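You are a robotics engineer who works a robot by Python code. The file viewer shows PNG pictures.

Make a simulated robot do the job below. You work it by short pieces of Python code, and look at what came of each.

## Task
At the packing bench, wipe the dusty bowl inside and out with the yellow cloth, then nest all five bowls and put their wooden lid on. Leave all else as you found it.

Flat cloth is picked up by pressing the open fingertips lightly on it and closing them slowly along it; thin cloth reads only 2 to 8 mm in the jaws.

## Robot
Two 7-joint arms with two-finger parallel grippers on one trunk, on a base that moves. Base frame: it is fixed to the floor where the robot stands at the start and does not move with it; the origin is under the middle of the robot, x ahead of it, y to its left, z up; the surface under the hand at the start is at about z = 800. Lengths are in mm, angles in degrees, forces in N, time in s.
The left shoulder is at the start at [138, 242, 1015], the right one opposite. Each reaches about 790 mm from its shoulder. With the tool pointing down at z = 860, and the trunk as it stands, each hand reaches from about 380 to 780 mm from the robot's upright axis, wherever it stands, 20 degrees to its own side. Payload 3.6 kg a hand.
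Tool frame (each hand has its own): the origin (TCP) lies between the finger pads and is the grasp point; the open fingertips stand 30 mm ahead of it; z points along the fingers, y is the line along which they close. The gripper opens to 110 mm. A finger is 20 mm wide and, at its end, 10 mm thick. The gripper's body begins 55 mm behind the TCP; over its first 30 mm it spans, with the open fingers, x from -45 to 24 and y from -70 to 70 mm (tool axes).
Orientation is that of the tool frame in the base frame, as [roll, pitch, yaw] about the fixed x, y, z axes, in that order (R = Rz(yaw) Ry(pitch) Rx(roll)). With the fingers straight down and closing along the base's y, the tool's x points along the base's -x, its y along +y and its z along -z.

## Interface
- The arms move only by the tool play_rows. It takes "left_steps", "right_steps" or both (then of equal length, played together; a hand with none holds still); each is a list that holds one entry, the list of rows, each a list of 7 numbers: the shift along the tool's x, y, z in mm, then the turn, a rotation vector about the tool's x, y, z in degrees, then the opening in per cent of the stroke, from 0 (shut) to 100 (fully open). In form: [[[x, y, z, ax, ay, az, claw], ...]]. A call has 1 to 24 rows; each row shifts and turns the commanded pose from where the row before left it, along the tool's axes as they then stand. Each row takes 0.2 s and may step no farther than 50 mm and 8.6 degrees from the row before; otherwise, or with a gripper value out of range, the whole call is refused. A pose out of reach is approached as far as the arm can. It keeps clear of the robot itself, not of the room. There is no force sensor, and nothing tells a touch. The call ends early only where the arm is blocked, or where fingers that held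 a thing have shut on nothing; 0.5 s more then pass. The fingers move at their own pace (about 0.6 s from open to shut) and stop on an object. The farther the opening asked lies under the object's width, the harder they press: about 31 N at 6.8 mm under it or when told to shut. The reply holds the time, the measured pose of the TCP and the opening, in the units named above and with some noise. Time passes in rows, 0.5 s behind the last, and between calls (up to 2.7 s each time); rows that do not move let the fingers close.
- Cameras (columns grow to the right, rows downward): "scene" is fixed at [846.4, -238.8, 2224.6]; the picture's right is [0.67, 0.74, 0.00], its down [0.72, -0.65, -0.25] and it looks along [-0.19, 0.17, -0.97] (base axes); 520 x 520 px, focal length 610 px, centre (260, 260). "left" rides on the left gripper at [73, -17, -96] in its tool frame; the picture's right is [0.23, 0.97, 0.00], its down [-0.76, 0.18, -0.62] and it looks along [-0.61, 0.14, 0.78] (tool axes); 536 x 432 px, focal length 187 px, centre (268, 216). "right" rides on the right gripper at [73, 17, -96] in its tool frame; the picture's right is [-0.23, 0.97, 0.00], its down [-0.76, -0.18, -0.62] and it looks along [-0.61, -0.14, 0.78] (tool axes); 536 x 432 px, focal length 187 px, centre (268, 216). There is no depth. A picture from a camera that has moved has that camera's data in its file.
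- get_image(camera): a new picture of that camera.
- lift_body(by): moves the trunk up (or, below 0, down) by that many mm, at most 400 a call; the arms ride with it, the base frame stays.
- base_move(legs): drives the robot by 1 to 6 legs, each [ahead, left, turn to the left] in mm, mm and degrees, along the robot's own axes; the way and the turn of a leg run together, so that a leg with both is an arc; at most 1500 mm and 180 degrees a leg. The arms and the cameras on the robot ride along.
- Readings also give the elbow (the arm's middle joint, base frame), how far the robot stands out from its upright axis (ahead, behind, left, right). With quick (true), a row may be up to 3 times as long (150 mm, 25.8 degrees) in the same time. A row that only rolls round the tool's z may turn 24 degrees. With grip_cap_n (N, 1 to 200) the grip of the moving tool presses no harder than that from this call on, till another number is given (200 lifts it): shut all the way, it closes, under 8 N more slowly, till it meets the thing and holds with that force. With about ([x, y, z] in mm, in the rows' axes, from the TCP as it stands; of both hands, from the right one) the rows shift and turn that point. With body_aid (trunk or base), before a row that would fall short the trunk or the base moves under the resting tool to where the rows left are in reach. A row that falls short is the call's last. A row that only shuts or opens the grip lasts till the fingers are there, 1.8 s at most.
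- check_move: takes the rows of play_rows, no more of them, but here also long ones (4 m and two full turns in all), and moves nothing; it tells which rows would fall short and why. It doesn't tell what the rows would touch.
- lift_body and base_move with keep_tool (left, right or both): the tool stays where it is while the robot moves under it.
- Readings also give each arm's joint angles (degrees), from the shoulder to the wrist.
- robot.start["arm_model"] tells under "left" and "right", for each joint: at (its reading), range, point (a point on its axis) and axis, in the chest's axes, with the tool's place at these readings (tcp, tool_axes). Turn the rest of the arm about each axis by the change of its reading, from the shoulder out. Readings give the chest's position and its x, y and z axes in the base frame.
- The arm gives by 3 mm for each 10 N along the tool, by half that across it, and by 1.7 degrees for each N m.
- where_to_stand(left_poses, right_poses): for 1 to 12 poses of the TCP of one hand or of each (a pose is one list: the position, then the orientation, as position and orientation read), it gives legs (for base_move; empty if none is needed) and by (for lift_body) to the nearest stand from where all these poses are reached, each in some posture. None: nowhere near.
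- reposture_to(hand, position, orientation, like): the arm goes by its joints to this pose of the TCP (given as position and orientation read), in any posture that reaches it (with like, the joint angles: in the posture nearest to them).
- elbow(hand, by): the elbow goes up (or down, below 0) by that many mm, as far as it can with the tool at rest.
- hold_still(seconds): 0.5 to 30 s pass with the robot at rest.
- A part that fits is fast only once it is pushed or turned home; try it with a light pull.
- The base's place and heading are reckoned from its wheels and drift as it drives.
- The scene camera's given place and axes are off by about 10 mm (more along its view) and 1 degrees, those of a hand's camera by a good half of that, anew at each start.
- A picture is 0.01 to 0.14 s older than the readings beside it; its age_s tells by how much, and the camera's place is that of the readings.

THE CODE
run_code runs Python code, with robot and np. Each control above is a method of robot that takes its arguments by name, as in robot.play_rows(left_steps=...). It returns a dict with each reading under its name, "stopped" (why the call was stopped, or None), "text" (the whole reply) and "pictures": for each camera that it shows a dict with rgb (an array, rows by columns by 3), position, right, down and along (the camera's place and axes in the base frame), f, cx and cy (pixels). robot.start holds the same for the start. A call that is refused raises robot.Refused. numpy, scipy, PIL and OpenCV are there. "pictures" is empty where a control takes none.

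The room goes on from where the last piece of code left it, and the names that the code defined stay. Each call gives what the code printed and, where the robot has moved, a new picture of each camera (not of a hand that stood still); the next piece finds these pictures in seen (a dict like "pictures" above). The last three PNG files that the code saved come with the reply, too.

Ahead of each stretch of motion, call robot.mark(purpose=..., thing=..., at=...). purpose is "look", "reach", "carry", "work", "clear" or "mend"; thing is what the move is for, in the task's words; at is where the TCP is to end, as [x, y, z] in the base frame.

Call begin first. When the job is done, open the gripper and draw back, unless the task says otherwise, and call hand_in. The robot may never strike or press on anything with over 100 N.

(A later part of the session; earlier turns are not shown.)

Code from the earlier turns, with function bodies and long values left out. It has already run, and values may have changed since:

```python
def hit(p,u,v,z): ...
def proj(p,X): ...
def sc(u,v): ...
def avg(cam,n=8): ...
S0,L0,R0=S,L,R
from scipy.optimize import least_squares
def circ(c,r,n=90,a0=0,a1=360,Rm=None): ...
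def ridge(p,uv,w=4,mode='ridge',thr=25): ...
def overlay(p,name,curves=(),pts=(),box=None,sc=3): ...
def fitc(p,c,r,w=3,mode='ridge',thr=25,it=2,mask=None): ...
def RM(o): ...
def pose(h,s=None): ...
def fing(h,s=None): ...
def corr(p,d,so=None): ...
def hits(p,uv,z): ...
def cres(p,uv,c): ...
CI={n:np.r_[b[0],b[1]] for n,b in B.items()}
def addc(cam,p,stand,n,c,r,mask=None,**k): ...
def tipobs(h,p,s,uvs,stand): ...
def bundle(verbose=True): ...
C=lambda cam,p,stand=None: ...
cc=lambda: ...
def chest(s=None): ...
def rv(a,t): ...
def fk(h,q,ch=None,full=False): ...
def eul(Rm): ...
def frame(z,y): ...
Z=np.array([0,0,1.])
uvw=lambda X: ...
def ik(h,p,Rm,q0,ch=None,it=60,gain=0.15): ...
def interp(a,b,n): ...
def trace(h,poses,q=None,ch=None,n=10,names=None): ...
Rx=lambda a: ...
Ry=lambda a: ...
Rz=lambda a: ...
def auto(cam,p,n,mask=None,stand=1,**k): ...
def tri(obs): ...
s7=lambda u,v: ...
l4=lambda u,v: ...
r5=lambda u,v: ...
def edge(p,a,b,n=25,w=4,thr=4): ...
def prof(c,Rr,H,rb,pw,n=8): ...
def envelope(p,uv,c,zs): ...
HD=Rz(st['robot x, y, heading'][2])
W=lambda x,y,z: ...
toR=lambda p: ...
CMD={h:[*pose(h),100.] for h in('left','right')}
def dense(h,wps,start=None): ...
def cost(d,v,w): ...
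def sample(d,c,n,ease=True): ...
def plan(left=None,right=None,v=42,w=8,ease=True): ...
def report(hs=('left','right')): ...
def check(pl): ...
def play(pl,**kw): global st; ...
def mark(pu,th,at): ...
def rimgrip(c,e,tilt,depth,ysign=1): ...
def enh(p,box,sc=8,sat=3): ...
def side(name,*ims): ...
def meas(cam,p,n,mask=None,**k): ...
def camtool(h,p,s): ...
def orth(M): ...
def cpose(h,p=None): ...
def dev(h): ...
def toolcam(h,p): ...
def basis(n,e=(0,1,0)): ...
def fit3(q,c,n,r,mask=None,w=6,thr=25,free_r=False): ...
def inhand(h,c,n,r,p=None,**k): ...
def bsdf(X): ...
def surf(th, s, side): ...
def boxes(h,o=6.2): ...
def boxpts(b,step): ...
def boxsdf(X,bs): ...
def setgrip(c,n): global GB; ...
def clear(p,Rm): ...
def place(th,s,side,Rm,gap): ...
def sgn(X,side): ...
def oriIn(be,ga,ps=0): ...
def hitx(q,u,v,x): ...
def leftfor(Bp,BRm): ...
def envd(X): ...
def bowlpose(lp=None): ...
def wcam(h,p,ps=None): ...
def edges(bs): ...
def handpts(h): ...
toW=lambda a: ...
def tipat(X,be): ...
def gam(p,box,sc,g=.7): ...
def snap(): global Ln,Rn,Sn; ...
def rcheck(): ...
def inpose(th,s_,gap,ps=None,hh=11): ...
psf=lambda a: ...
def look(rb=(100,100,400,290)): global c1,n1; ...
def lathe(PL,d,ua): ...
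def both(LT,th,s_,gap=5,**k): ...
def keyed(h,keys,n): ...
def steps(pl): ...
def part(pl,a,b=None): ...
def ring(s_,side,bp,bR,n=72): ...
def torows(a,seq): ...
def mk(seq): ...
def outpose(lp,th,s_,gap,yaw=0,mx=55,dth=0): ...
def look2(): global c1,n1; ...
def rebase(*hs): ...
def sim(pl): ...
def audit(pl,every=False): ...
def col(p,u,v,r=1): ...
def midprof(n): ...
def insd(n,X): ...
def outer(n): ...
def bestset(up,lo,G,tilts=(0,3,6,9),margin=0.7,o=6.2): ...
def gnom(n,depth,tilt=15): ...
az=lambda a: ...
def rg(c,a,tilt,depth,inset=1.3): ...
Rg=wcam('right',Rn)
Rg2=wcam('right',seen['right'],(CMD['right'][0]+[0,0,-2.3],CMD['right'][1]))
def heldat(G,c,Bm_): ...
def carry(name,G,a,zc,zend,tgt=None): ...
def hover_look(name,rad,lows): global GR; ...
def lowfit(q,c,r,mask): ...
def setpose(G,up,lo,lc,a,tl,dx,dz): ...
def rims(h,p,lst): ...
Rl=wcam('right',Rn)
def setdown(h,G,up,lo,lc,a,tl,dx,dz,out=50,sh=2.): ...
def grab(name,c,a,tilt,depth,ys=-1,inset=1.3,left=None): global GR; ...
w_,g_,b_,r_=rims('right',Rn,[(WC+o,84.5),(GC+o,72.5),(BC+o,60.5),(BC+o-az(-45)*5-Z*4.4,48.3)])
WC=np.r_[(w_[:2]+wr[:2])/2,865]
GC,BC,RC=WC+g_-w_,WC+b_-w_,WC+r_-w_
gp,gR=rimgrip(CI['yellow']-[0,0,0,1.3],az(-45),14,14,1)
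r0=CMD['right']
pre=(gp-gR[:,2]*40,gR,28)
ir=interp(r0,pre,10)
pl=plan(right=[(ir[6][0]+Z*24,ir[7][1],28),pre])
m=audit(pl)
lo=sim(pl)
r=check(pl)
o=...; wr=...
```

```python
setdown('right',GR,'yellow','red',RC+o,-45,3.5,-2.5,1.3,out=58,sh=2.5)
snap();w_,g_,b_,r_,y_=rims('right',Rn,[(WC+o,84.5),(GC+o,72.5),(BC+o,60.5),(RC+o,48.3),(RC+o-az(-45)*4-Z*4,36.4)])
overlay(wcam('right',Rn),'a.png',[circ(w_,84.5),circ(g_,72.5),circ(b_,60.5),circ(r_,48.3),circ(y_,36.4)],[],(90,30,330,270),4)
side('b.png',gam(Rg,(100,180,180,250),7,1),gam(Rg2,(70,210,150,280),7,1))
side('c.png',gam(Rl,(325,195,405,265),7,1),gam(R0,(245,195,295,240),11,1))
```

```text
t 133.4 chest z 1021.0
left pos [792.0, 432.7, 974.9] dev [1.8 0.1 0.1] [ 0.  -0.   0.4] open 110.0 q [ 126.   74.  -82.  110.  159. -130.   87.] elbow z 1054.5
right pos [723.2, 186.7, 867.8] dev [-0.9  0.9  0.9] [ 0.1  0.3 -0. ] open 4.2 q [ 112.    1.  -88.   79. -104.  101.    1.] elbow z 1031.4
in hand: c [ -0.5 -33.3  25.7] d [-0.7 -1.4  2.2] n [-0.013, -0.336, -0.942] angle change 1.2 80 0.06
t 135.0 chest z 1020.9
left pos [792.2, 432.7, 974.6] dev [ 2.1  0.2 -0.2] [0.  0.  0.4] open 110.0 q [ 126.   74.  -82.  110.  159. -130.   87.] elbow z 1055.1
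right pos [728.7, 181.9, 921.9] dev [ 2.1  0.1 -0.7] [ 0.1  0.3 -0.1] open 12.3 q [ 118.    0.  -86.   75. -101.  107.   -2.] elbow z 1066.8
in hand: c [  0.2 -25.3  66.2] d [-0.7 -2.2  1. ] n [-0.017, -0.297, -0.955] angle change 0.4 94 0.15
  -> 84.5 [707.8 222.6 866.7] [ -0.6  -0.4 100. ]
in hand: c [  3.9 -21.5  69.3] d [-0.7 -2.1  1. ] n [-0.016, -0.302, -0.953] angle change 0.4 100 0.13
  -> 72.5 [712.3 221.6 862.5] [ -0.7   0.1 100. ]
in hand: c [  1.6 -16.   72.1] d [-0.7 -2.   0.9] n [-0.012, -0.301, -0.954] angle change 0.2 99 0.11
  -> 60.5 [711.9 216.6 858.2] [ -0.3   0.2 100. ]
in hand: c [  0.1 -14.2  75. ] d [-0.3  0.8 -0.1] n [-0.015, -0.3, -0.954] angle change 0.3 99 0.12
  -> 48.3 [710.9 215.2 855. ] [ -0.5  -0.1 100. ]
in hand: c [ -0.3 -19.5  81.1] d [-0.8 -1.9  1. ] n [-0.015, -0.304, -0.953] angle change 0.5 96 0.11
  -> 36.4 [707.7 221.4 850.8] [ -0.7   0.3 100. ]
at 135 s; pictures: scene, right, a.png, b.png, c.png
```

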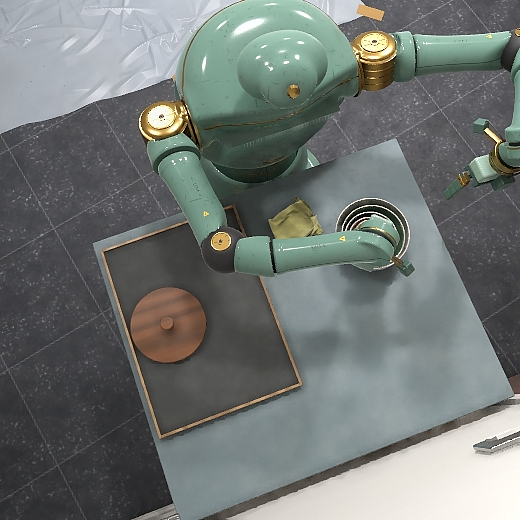

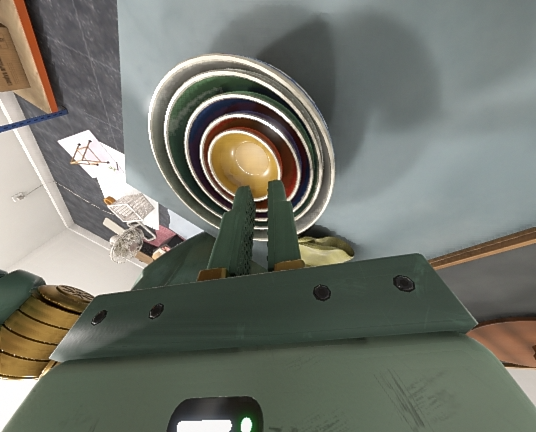

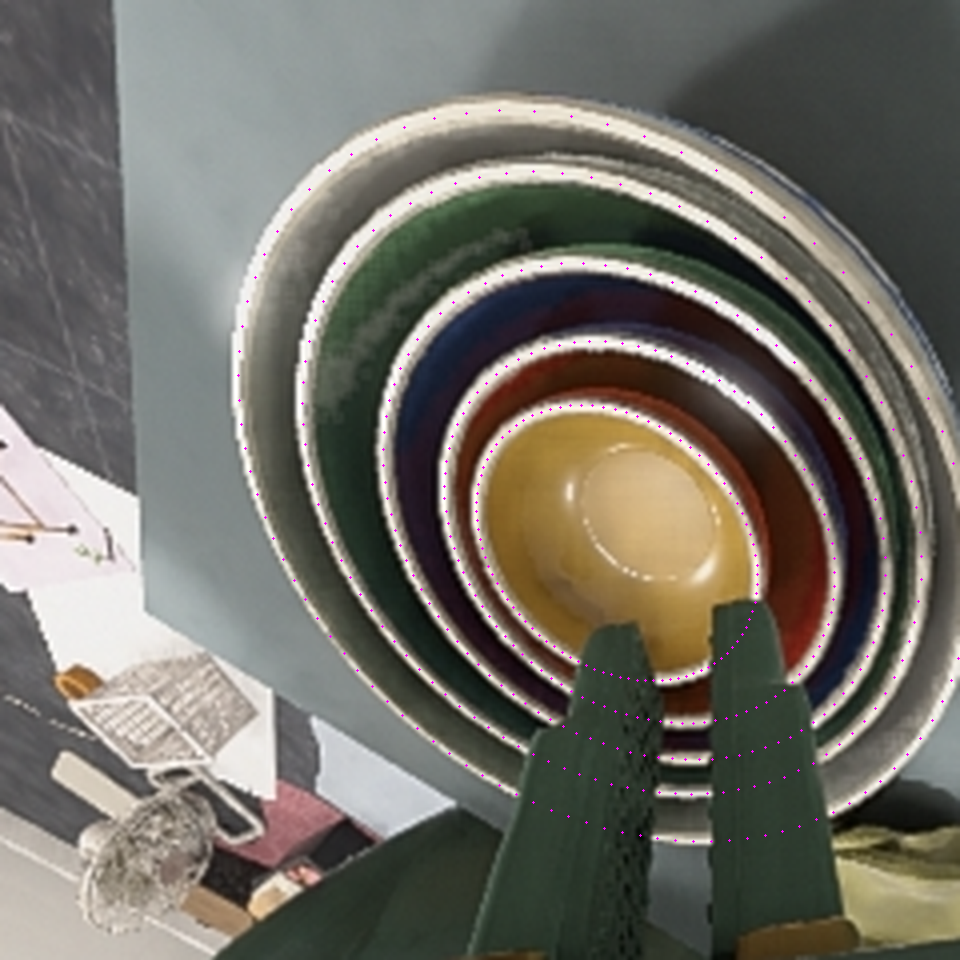

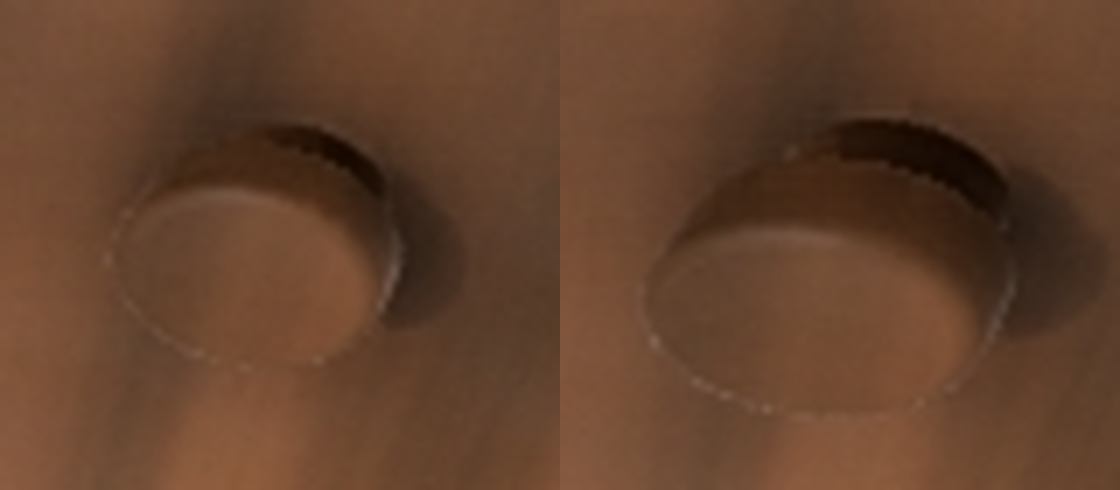

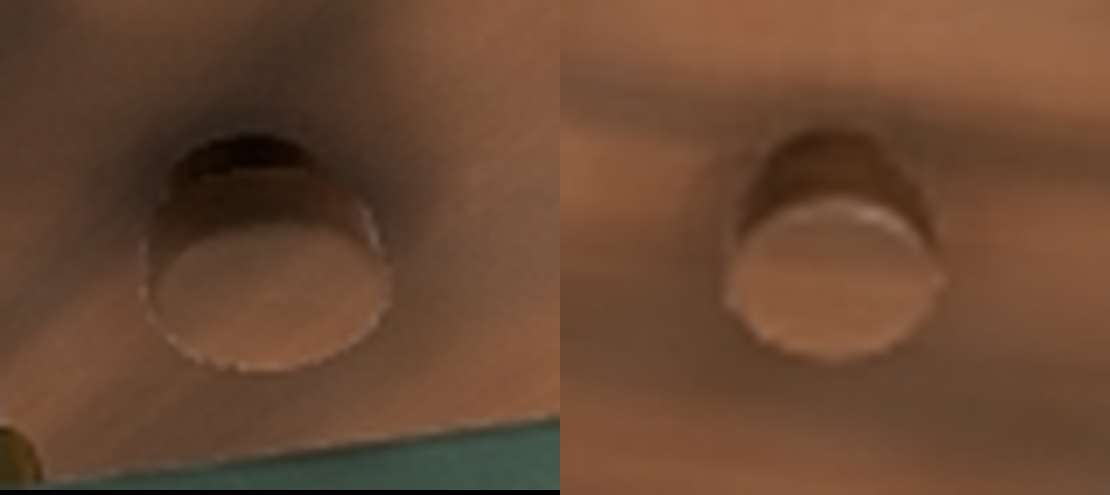

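```python
WC=np.r_[(w_[:2]+wr[:2])/2,866]
K,e=tri([(Rg,100+245/7,180+278/7),(Rg2,70+252/7,210+322/7),(Rl,325+270/7,195+297/7),(C('right',R0,0),245+272/11,195+280/11),(C('scene',S0),110+341/6,235+527/6)]);print(K,e,CI['lid'])
print('knob dia',np.linalg.norm(hit(Rl,325+143/7,195+275/7,K[2]-4)-hit(Rl,325+390/7,195+280/7,K[2]-4)))
print('stem base',[(z,np.linalg.norm((hit(Rl,325+245/7,195+134/7,z)-K)[:2]).round(1)) for z in(810,814,818,822)])
KR=frame(-Z,az(10))
r0=CMD['right'];pre=(np.r_[K[:2],K[2]+30+25],KR,52);ir=interp(r0,pre,10)
pl=plan(right=[(ir[7][0]+Z*20,ir[8][1],52),pre])
steps(pl);m=audit(pl);lo=sim(pl);r=check(pl)
trace('right',[pre,(WC+Z*55,KR)])
if 'every row' in r['text'] and lo>930 and m['envR']>8 and 825<K[2]<865:
    mark('reach','wooden lid',K+Z*8);play(pl);snap()
    overlay(wcam('right',Rn),'a.png',[circ(CI['lid'][:3],87),circ(K,14)],[],(100,30,420,290),4)
```

```text
[ 548.5 -263.6  836.2] [array([0.9, 0.1]), array([-0.9,  0.4]), array([ 0.7, -0.7]), array([-0.6, -0.6]), array([-0.2,  0.3])] [ 548.4 -262.8  814.5   87.3]
knob dia 32.64534981280794
stem base [(810, np.float64(7.7)), (814, np.float64(11.1)), (818, np.float64(14.6)), (822, np.float64(18.1))]
right max step 41.9 5.6
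13 rows; min {'tip': 148.9, 'shank': 144.7, 'body': 117.9, 'ff': 233.1, 'hh': 194.9, 'envR': 23.8, 'envL': 142.9, 'envB': 70.2}
right err 0.0 min [ 119.    4. -110.   80. -118.  107. -101.] max [ 137.   73.  -86.  113. -101.  114.   -5.] elbow [1069. 1083. 1092. 1083. 1061. 1061.]
check 13 every row is in reach
right 0 [ 135.   73. -108.  110. -119.  115. -102.] err 0.0 elbow [ 263. -308. 1059.]
right 1 [ 127.   -9.  -92.   78. -107.  108.  -48.] err 0.0 elbow [ 563.  -29. 1106.]
t 137.9 chest z 1020.9
left pos [792.1, 432.6, 974.7] dev [ 2.   0.1 -0. ] [0.  0.  0.4] open 110.0 q [ 126.   74.  -82.  110.  159. -130.   87.] elbow z 1055.1
right pos [547.3, -263.5, 892.0] dev [-1.7 -0.1  0.2] [-0.   0.2 -0.2] open 57.3 q [ 137.   73. -110.  110. -118.  115. -102.] elbow z 1061.5
at 138 s; pictures: scene, right, a.png
```

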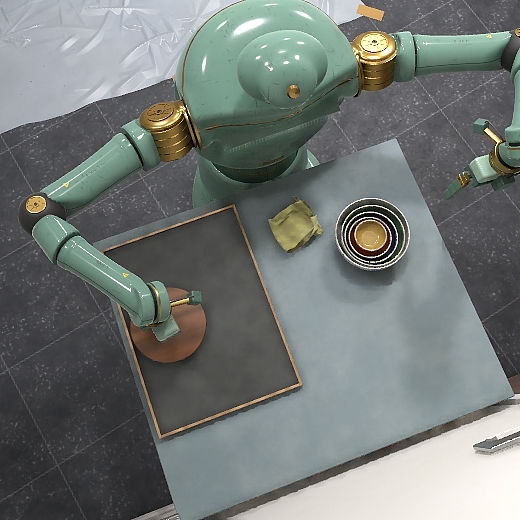

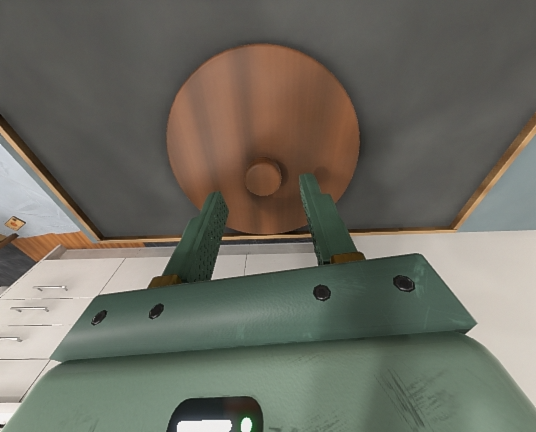

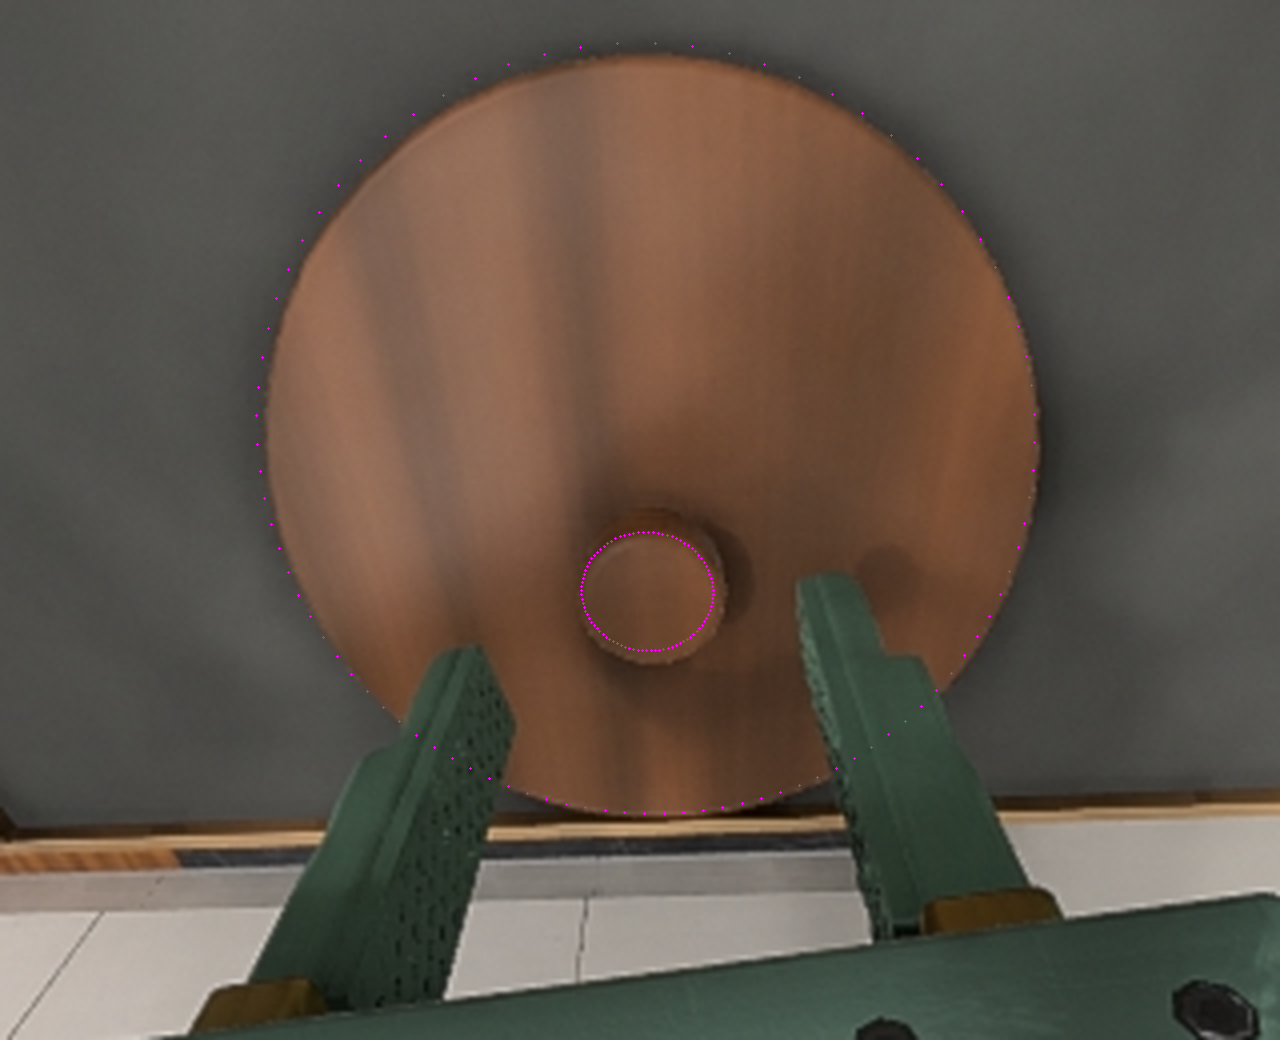

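```python
def lidfit(p,c,mask=lambda u,v:v<200,r=87.3,q=None):
    q=q or wcam('right',p);c_,r_,uv,sd=fitc(q,c,r,w=5,mode='edge',thr=5,mask=mask)
    f=least_squares(lambda x:cres(q,uv,np.r_[x,r]),c_,loss='cauchy',f_scale=.5);print('lid',c_,round(r_,1),'->',f.x,len(uv),f.fun.std().round(2));return f.x
lc=lidfit(Rn,CI['lid'][:3],lambda u,v:v<200 or 232<u<300)
print(hit(wcam('right',Rn),100+653/4,30+601/4,836))
kp=np.r_[lc[:2],lc[2]+36.5]
mark('reach','wooden lid',kp)
pl=plan(right=[(kp,KR,46)],v=22);pl['right']+=[(kp,KR,g) for g in(40,33,27,0,0)]
play(pl);snap();lc2=lidfit(Rn,lc)
LIDG=KR.T@(lc2-kp);print(LIDG)
```

```text
lid [ 549.1 -265.   814.5] 86.9 -> [ 549.  -265.2  813.5] 62 0.38
[ 548.9 -265.5  836. ]
t 140.2 chest z 1020.9
left pos [792.0, 432.5, 974.8] dev [ 1.8 -0.   0.1] [0.  0.  0.4] open 110.0 q [ 126.   74.  -82.  110.  159. -130.   87.] elbow z 1052.9
right pos [548.1, -264.9, 850.5] dev [-1.6 -0.8  0.1] [-0.   0.4 -0.1] open 30.7 q [ 131.   74. -110.  111. -119.  107.  -98.] elbow z 1047.8
lid [ 549.7 -265.7  813.5] 87.4 -> [ 549.7 -265.5  813.6] 48 0.64
[-0.1  0.8 36.3]
at 140 s; pictures: scene, right
```

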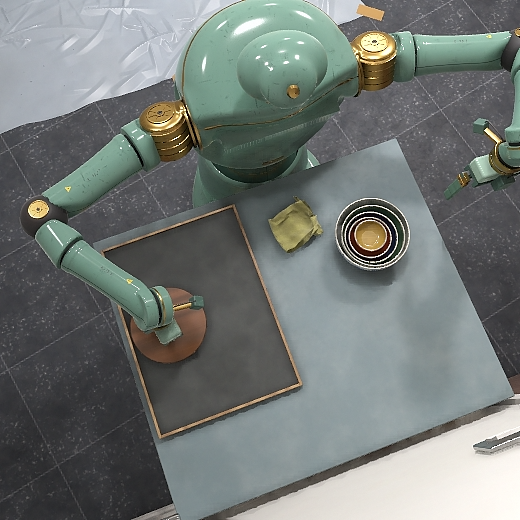

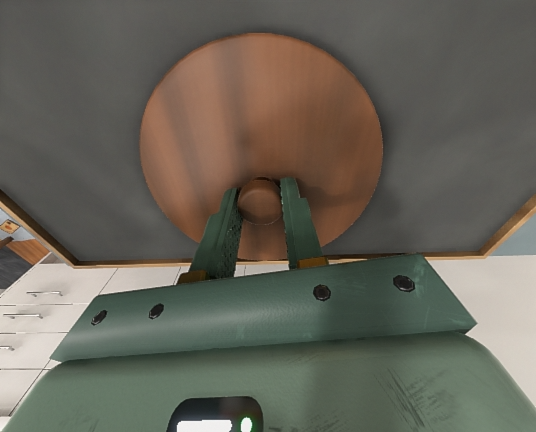

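```python
Lq=wcam('left',Ln);Lref=Ln
wL=rims('left',Ln,[(WC,84.5)])[0]
wS=fitc(C('scene',Sn),[709,223,863.7],84.5,w=2,thr=12);print(wS[:2],wS[3]);wS=wS[0]
tg=np.r_[WC[:2]-(KR@LIDG)[:2],0];r0=CMD['right'];P0=np.r_[r0[0][:2],0]
f=lambda t,z:(P0+(tg-P0)*t+Z*z,KR,0)
pl=plan(right=[f(0,878),f(.08,915),f(.3,945),f(.85,952),f(.97,942),f(1,928)],v=38)
steps(pl);m=audit(pl);lo=sim(pl);r=check(pl)
if 'every row' in r['text'] and lo>930:
    mark('carry','wooden lid',tg+Z*907);play(pl);snap()
    rp,rR=CMD['right'][:2];lc3=lidfit(Rn,rp+rR@LIDG);print(rR.T@(lc3-rp))
    overlay(wcam('left',Ln),'a.png',[circ(wL,84.5),circ(wL+lc3-WC,87.3)],[],(0,0,220,210),5)
    overlay(C('scene',Sn),'b.png',[circ(wS,84.5),circ(wS+lc3-WC,87.3)],[],(320,180,430,290),8)
```

```text
in hand: c [  -3.2 -198.   151. ] d [ 1.   2.5 -0.8] n [-0.016, -0.193, -0.981] angle change 0.4 117 0.22
  -> 84.5 [708.7 224.4 866.2] [  0.5   0.4 100. ]
(array([711.1, 225.2, 863.7]), np.float64(84.78900706505377)) 0.20720414174193344
right max step 36.3 0.0
17 rows; min {'tip': 101.5, 'shank': 95.1, 'body': 52.0, 'ff': 179.2, 'hh': 79.8, 'envR': 21.7, 'envL': 142.9, 'envB': 70.2}
right err 0.0 min [ 127.   -9. -109.   77. -118.  110. -100.] max [ 136.   73.  -89.  115. -107.  117.  -49.] elbow [1052. 1083. 1105. 1115. 1121. 1112. 1107.]
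check 17 every row is in reach
t 144.0 chest z 1021.1
left pos [792.3, 432.7, 974.7] dev [ 2.1  0.2 -0.1] [0.  0.  0.4] open 110.0 q [ 126.   74.  -82.  110.  159. -130.   87.] elbow z 1053.1
right pos [707.9, 223.6, 926.8] dev [ 0.4  1.5 -1.1] [ 0.   0.2 -0.2] open 30.7 q [ 128.  -10.  -92.   77. -106.  109.  -48.] elbow z 1112.0
lid [708.5 222.  891.7] 87.1 -> [708.4 221.8 891.4] 48 0.15
[ 0.   0.6 36.6]
at 144 s; pictures: scene, right, a.png, b.png
```

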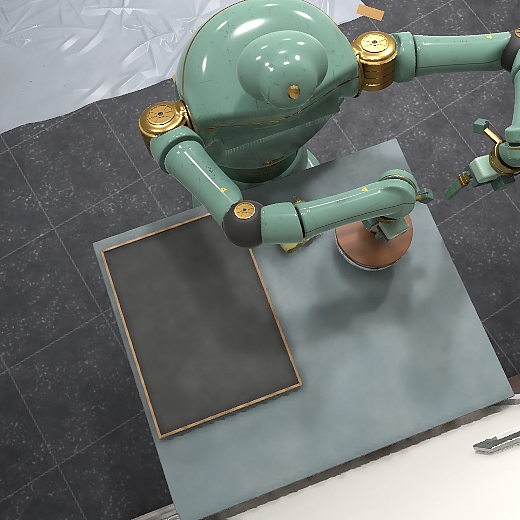

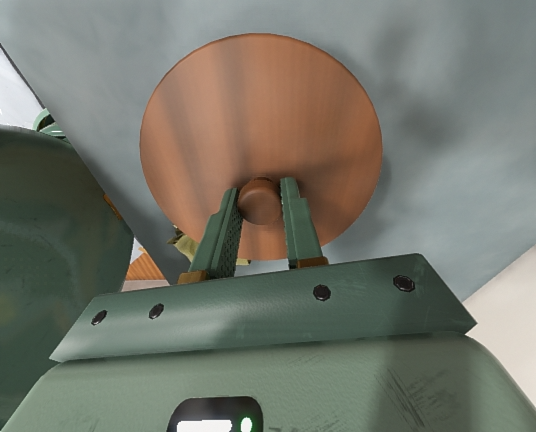

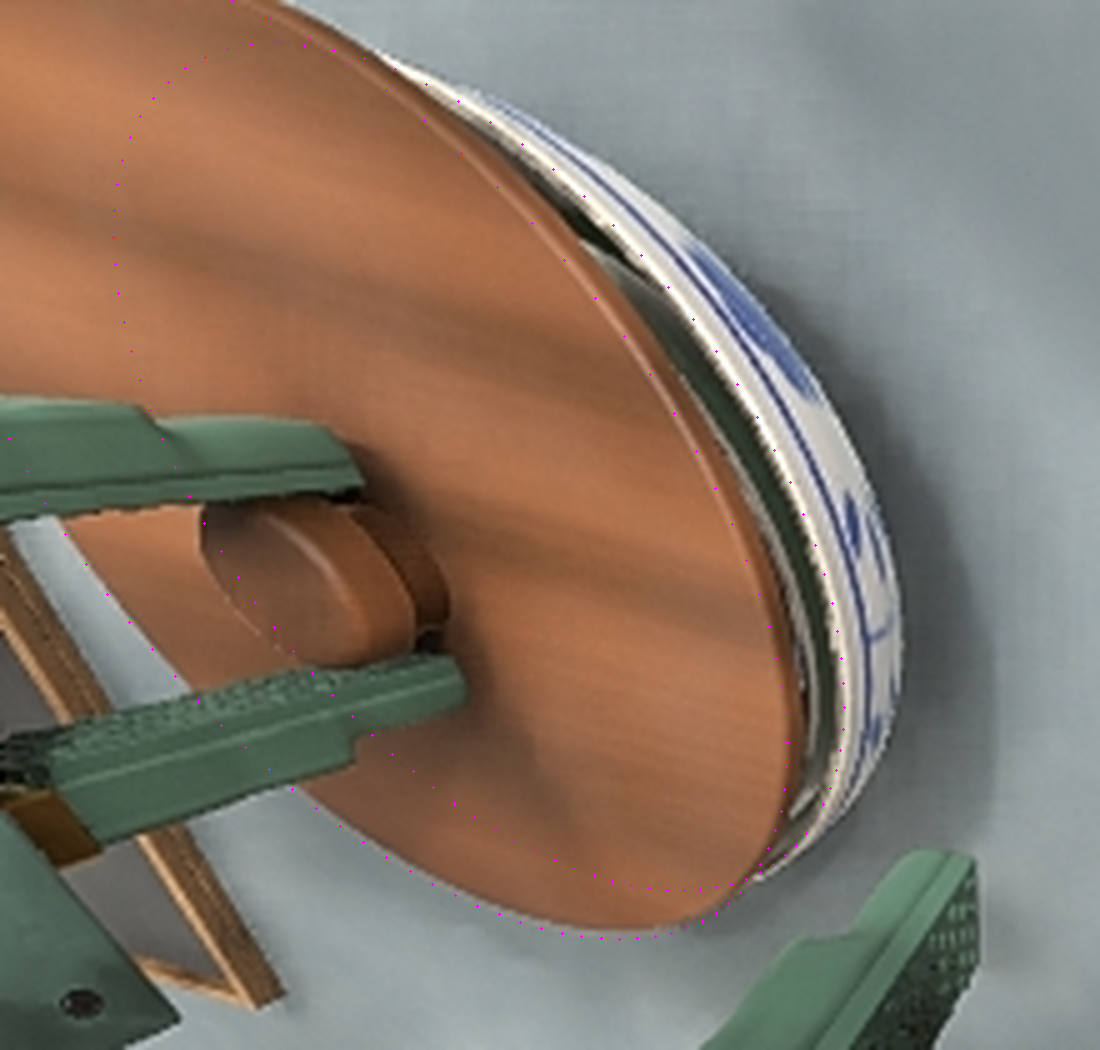

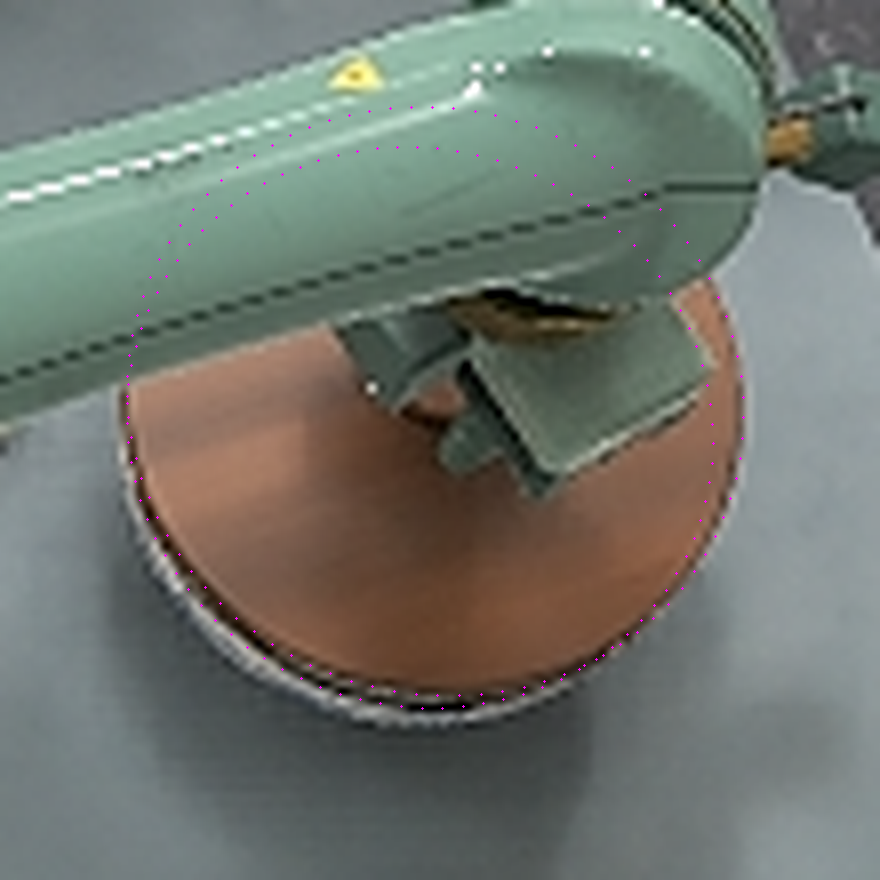

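```python
def lid2(c0,lm=lambda u,v:True,sm=lambda u,v:True):
    ql=wcam('left',Ln);qs=C('scene',Sn);obs=[]
    for q,ref,mk_ in((ql,wL,lm),(qs,wS,sm)):
        a=np.asarray(q['rgb'],float);red=np.clip((a[...,0]-a[...,2])/(a.sum(2)+20),0,.16)*1000;q2=dict(q);q2['rgb']=np.stack([red]*3,2)
        uv=ridge(q2,proj(q,circ(ref+c0-Z*2,87.3,140)),5 if q is ql else 3,'edge',40);uv=np.array([x for x in uv if mk_(*x)]);obs.append((q,ref,uv))
    def res(x):
        o=[]
        for q,ref,uv in obs:
            c=ref+x[:3];a=cres(q,uv,np.r_[c,x[3]]);b=cres(q,uv,np.r_[c-Z*x[4],x[3]]);sg=np.sign(cres(q,proj(q,[c+[200,0,0]]),np.r_[c,x[3]]))[0]
            o.append(np.minimum(a*sg,b*sg))
        return np.concatenate(o+[[(x[3]-87.3)*2,(x[4]-5)*.5]])
    f=least_squares(res,np.r_[c0,87.3,5],loss='cauchy',f_scale=.4);print('lid rel. to rim',f.x,[len(o[2]) for o in obs],np.median(abs(f.fun)).round(2))
    overlay(ql,'a.png',[circ(wL+f.x[:3],f.x[3]),circ(wL+f.x[:3]-Z*f.x[4],f.x[3])],[obs[0][2]],(0,0,220,210),5)
    return f.x
x=lid2(lc3-WC,lambda u,v:u>62 or v<5,lambda u,v:v>230)
```

```text
lid rel. to rim [-1.5 -0.3 23.1 87.7  5.3] [80, 70] 0.2
at 144 s; pictures: a.png
```

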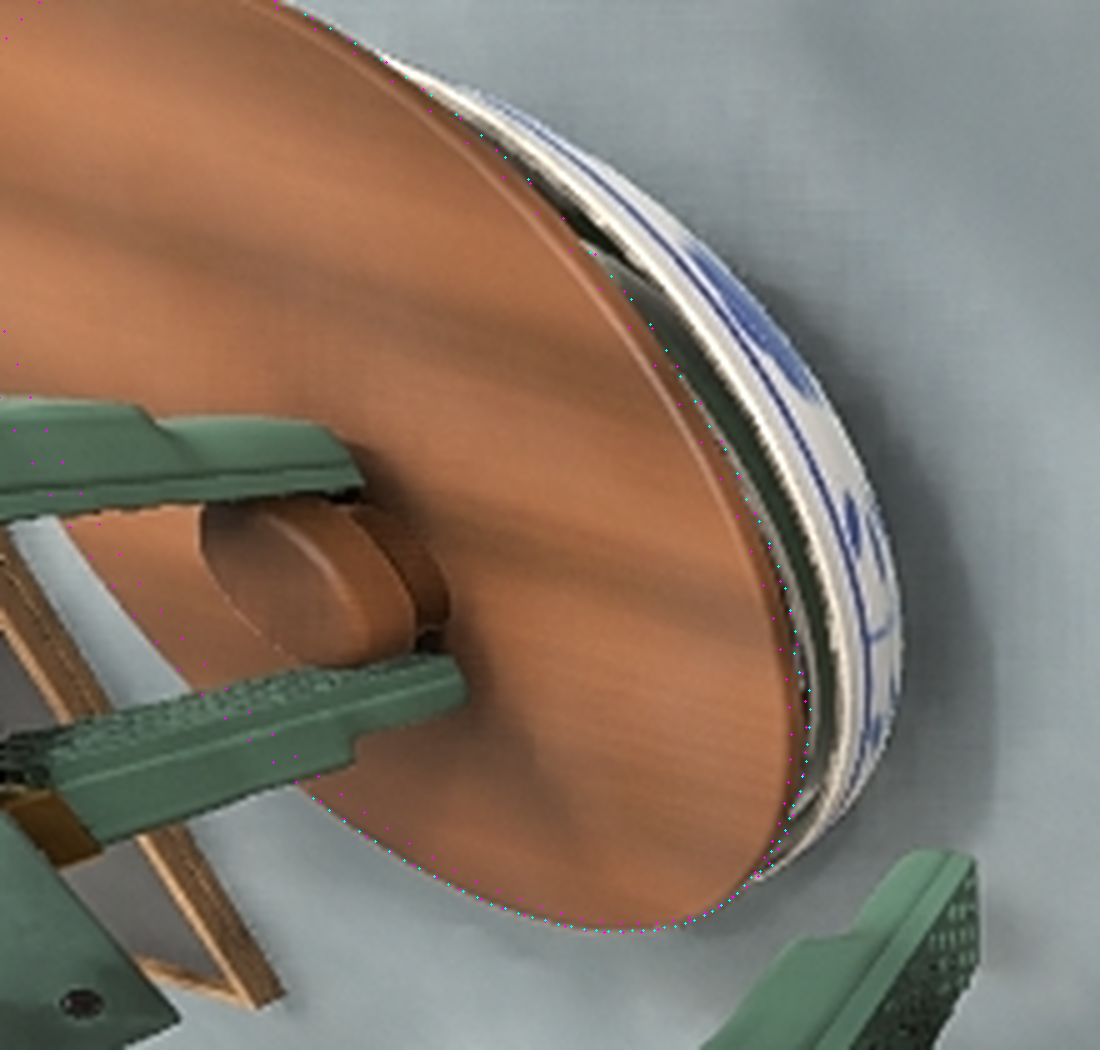

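```python
p_=CMD['right'][0]+[1.4,0.3,0]
mark('carry','wooden lid',p_-Z*20.5)
play({'right':[(p_-Z*z,KR,0) for z in(7,12,15.5,18,20.5)]});snap()
x=lid2(np.array([0,0,6.]),lambda u,v:True,lambda u,v:v>232)
rp,rR=CMD['right'][:2];lc3=lidfit(Rn,rp+rR@LIDG);print(rR.T@(lc3-rp))
```

```text
t 145.3 chest z 1021.2
left pos [792.1, 432.9, 974.8] dev [1.9 0.2 0.1] [0.  0.  0.4] open 110.0 q [ 126.   74.  -82.  110.  159. -130.   87.] elbow z 1053.1
right pos [709.8, 223.1, 908.4] dev [ 0.8  0.3 -0.3] [-0.   0.3 -0.2] open 30.7 q [ 126.  -10.  -93.   78. -107.  107.  -47.] elbow z 1100.5
lid rel. to rim [-0.1  0.6  4.7 87.5  4.7] [109, 70] 0.2
lid [709.9 222.1 871.2] 87.2 -> [709.8 222.1 871. ] 48 0.19
[-0.   0.5 36.5]
at 145 s; pictures: scene, right, a.png
```

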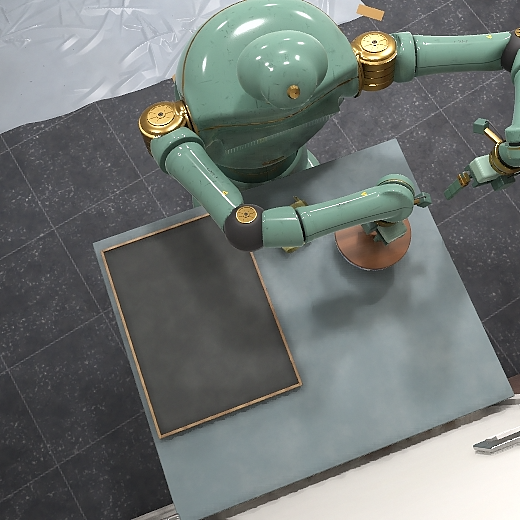

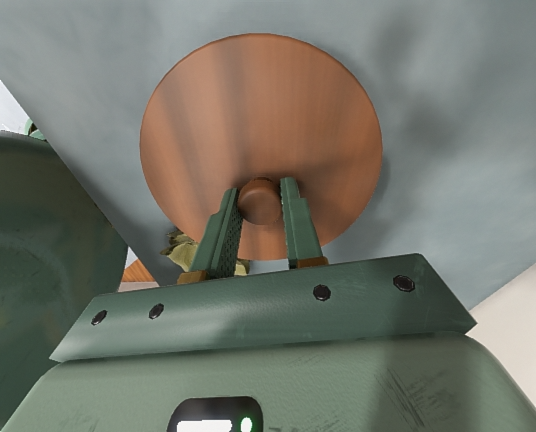

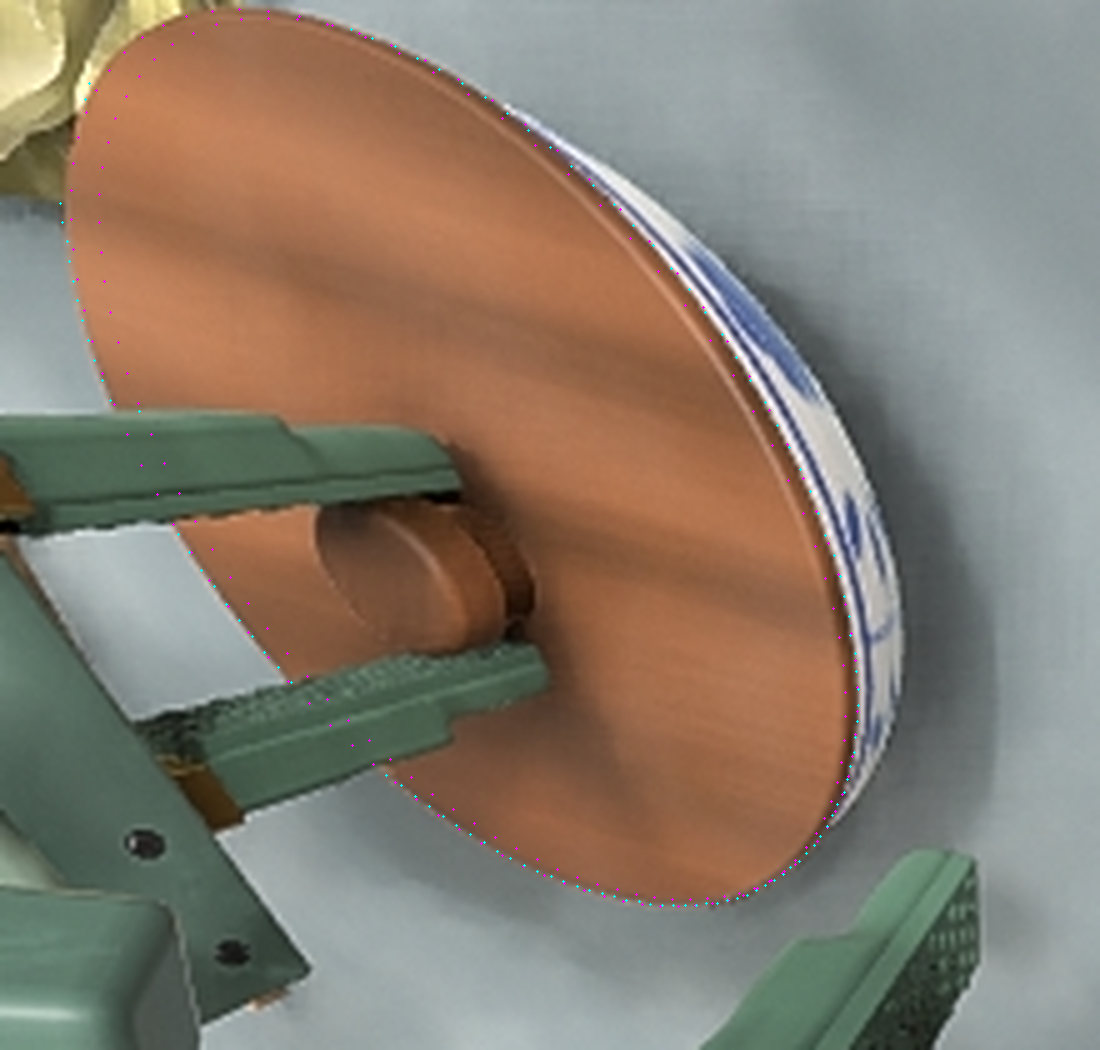

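```python
p_=CMD['right'][0].copy()
mark('work','wooden lid',p_-Z*3)
play({'right':[(p_-Z*3,KR,0)]});snap();x=lid2(np.array([0,0,5.]),lambda u,v:True,lambda u,v:v>232)
end=W(450,-200,1010)
sr=[(p_,KR,45),(p_,KR,62),(p_+Z*15,KR,75),(p_+Z*45,KR,90)]
d_=dense('right',[(p_+Z*75-HD[:,1]*35,KR,100),(end,KR,100)],sr[-1]);sr+=sample(d_,cost(d_,42,8),10)
pl={'right':sr};steps(pl);lo=sim(pl);r=check(pl)
if 'every row' in r['text'] and lo>930:
    mark('clear','wooden lid',end);play(pl);snap()
    x=lid2(np.array([0,0,5.]))
    side('b.png',gam(S0,(85,130,520,470),2,1),gam(Sn,(85,130,520,470),2,1))
    def clothc(p):
        a=np.asarray(p['rgb'],float);m=(a[...,1]-a[...,2]>30)&(a[...,0]-a[...,2]>30);m[:190]=0;m[270:]=0;m[:,:255]=0;m[:,334:]=0
        v,u=np.nonzero(m);return hit(C('scene',p),u.mean()+.5,v.mean()+.5,808)
    print('cloth',clothc(S0),clothc(Sn))
```

```text
t 145.7 chest z 1021.4
left pos [791.5, 432.7, 975.1] dev [1.4 0.2 0.4] [ 0.  -0.   0.4] open 110.0 q [ 126.   74.  -82.  110.  159. -130.   87.] elbow z 1053.1
right pos [709.8, 223.1, 908.4] dev [0.8 0.3 2.6] [ 0.   0.3 -0.2] open 30.7 q [ 126.  -10.  -93.   78. -107.  107.  -47.] elbow z 1101.4
lid rel. to rim [ 0.3  0.6  4.4 87.5  4.8] [112, 71] 0.18
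right max step 39.4 0.0
right err 0.0 min [ 126.   -9.  -94.   75. -107.  106.  -72.] max [ 144.   49.  -89.  117. -101.  123.  -46.] elbow [1100. 1127. 1150. 1152. 1143. 1141.]
check 14 every row is in reach
t 149.1 chest z 1021.8
left pos [792.0, 432.7, 974.8] dev [1.8 0.1 0.1] [0.  0.  0.4] open 110.0 q [ 126.   74.  -82.  110.  159. -130.   87.] elbow z 1053.1
right pos [570.7, -72.0, 1009.8] dev [-0.7 -0.8 -0.7] [-0.   0.1 -0.1] open 109.8 q [ 143.   49.  -94.  117. -103.  123.  -72.] elbow z 1140.7
lid rel. to rim [-0.1  0.5  4.5 87.6  4.8] [121, 140] 0.16
cloth [569.2 114.1 808. ] [568.9 117.4 808. ]
at 149 s; pictures: scene, right, a.png, b.png
```

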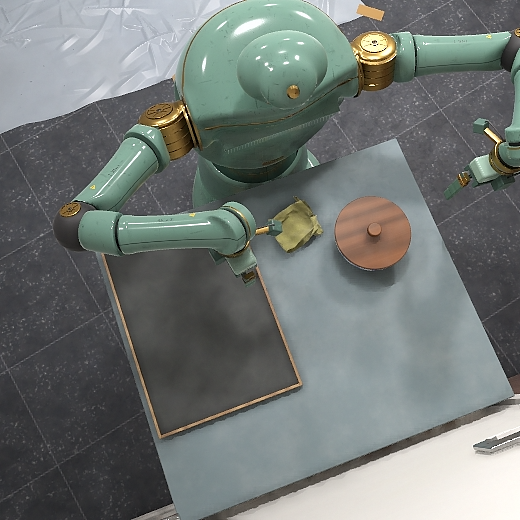

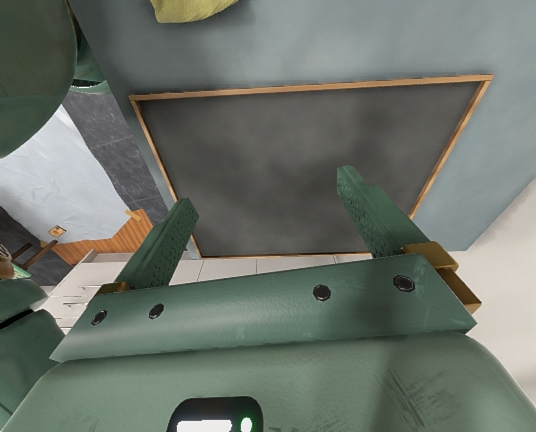

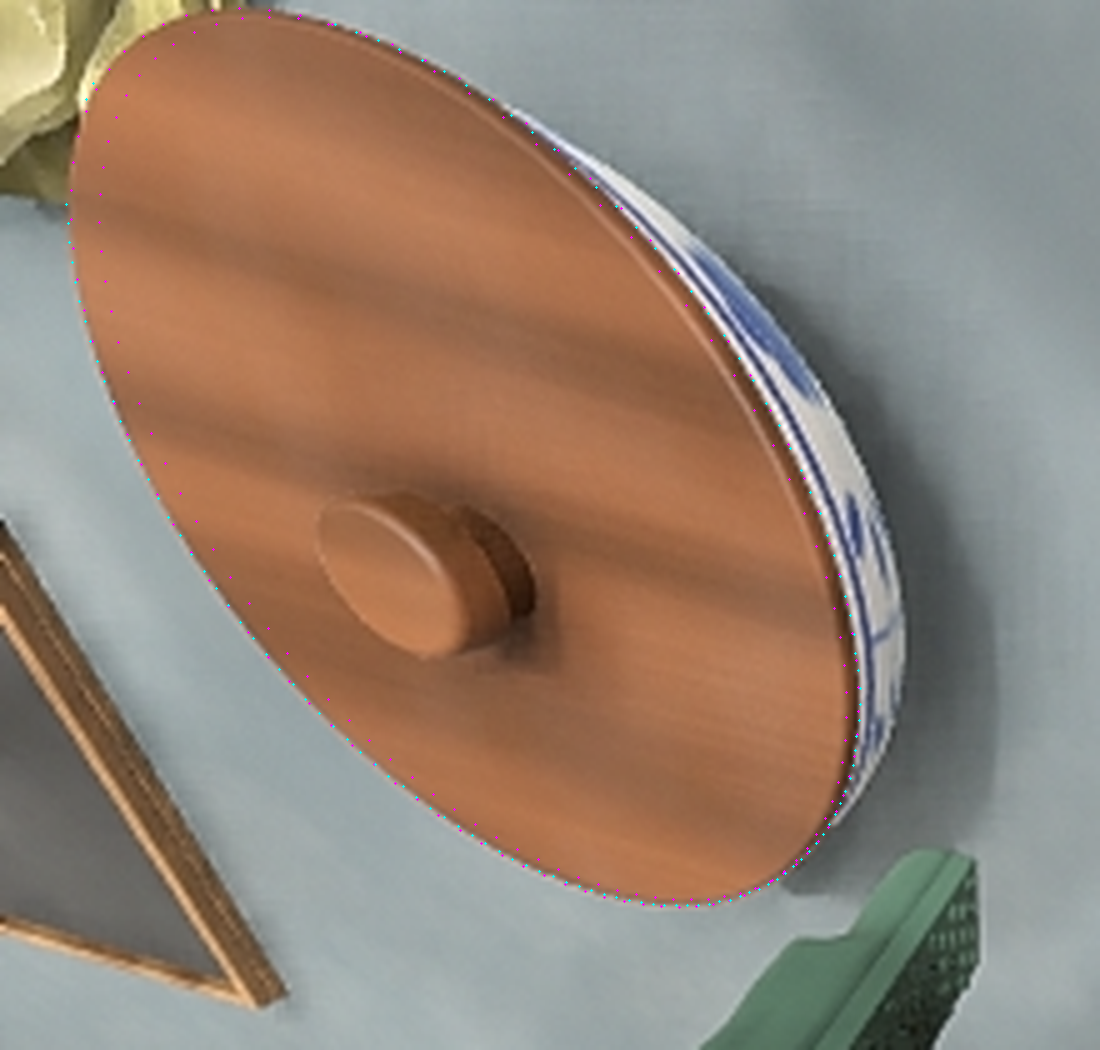

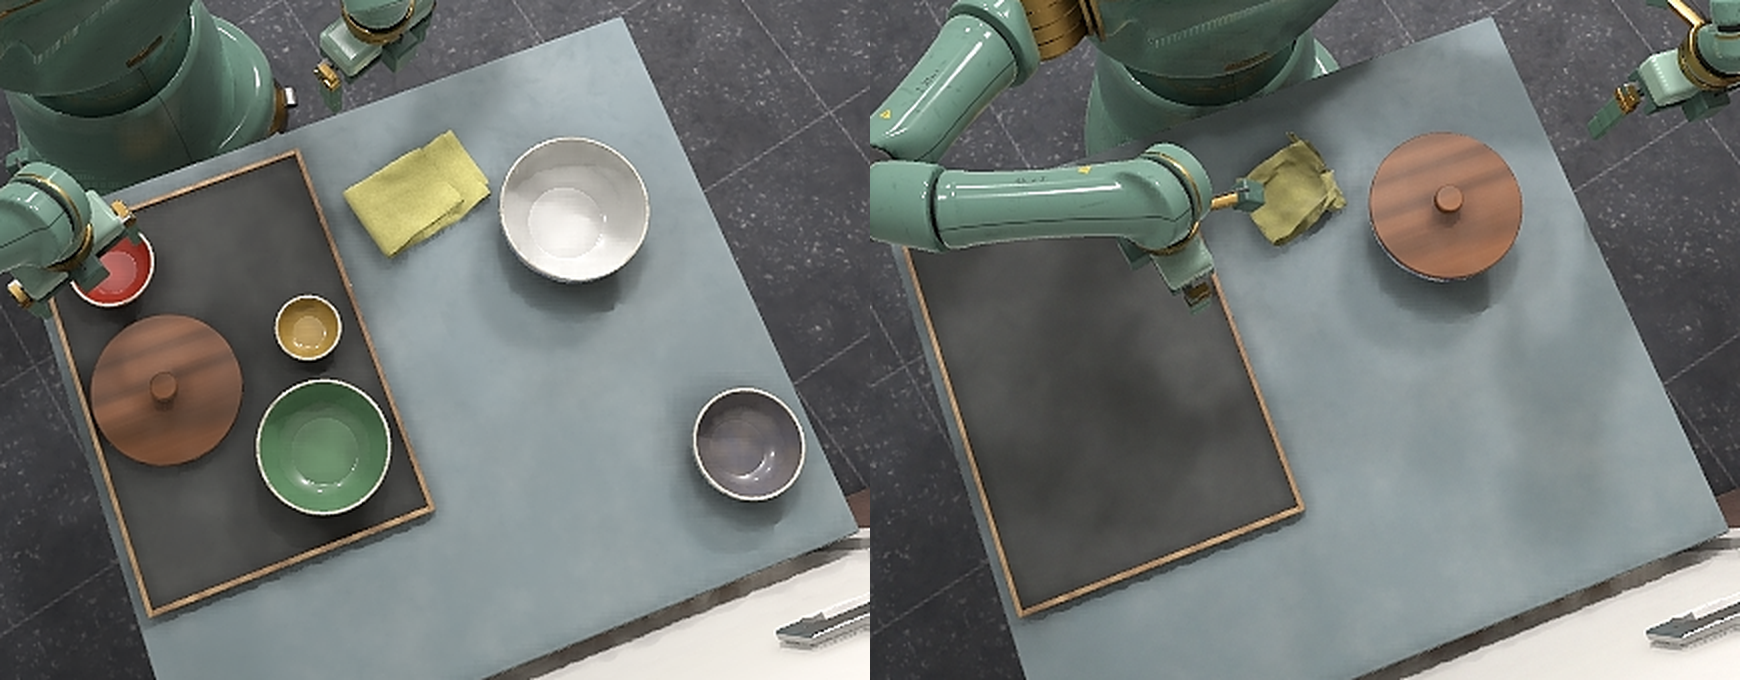

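Request:
hand_in()

```text
Handed in.
```

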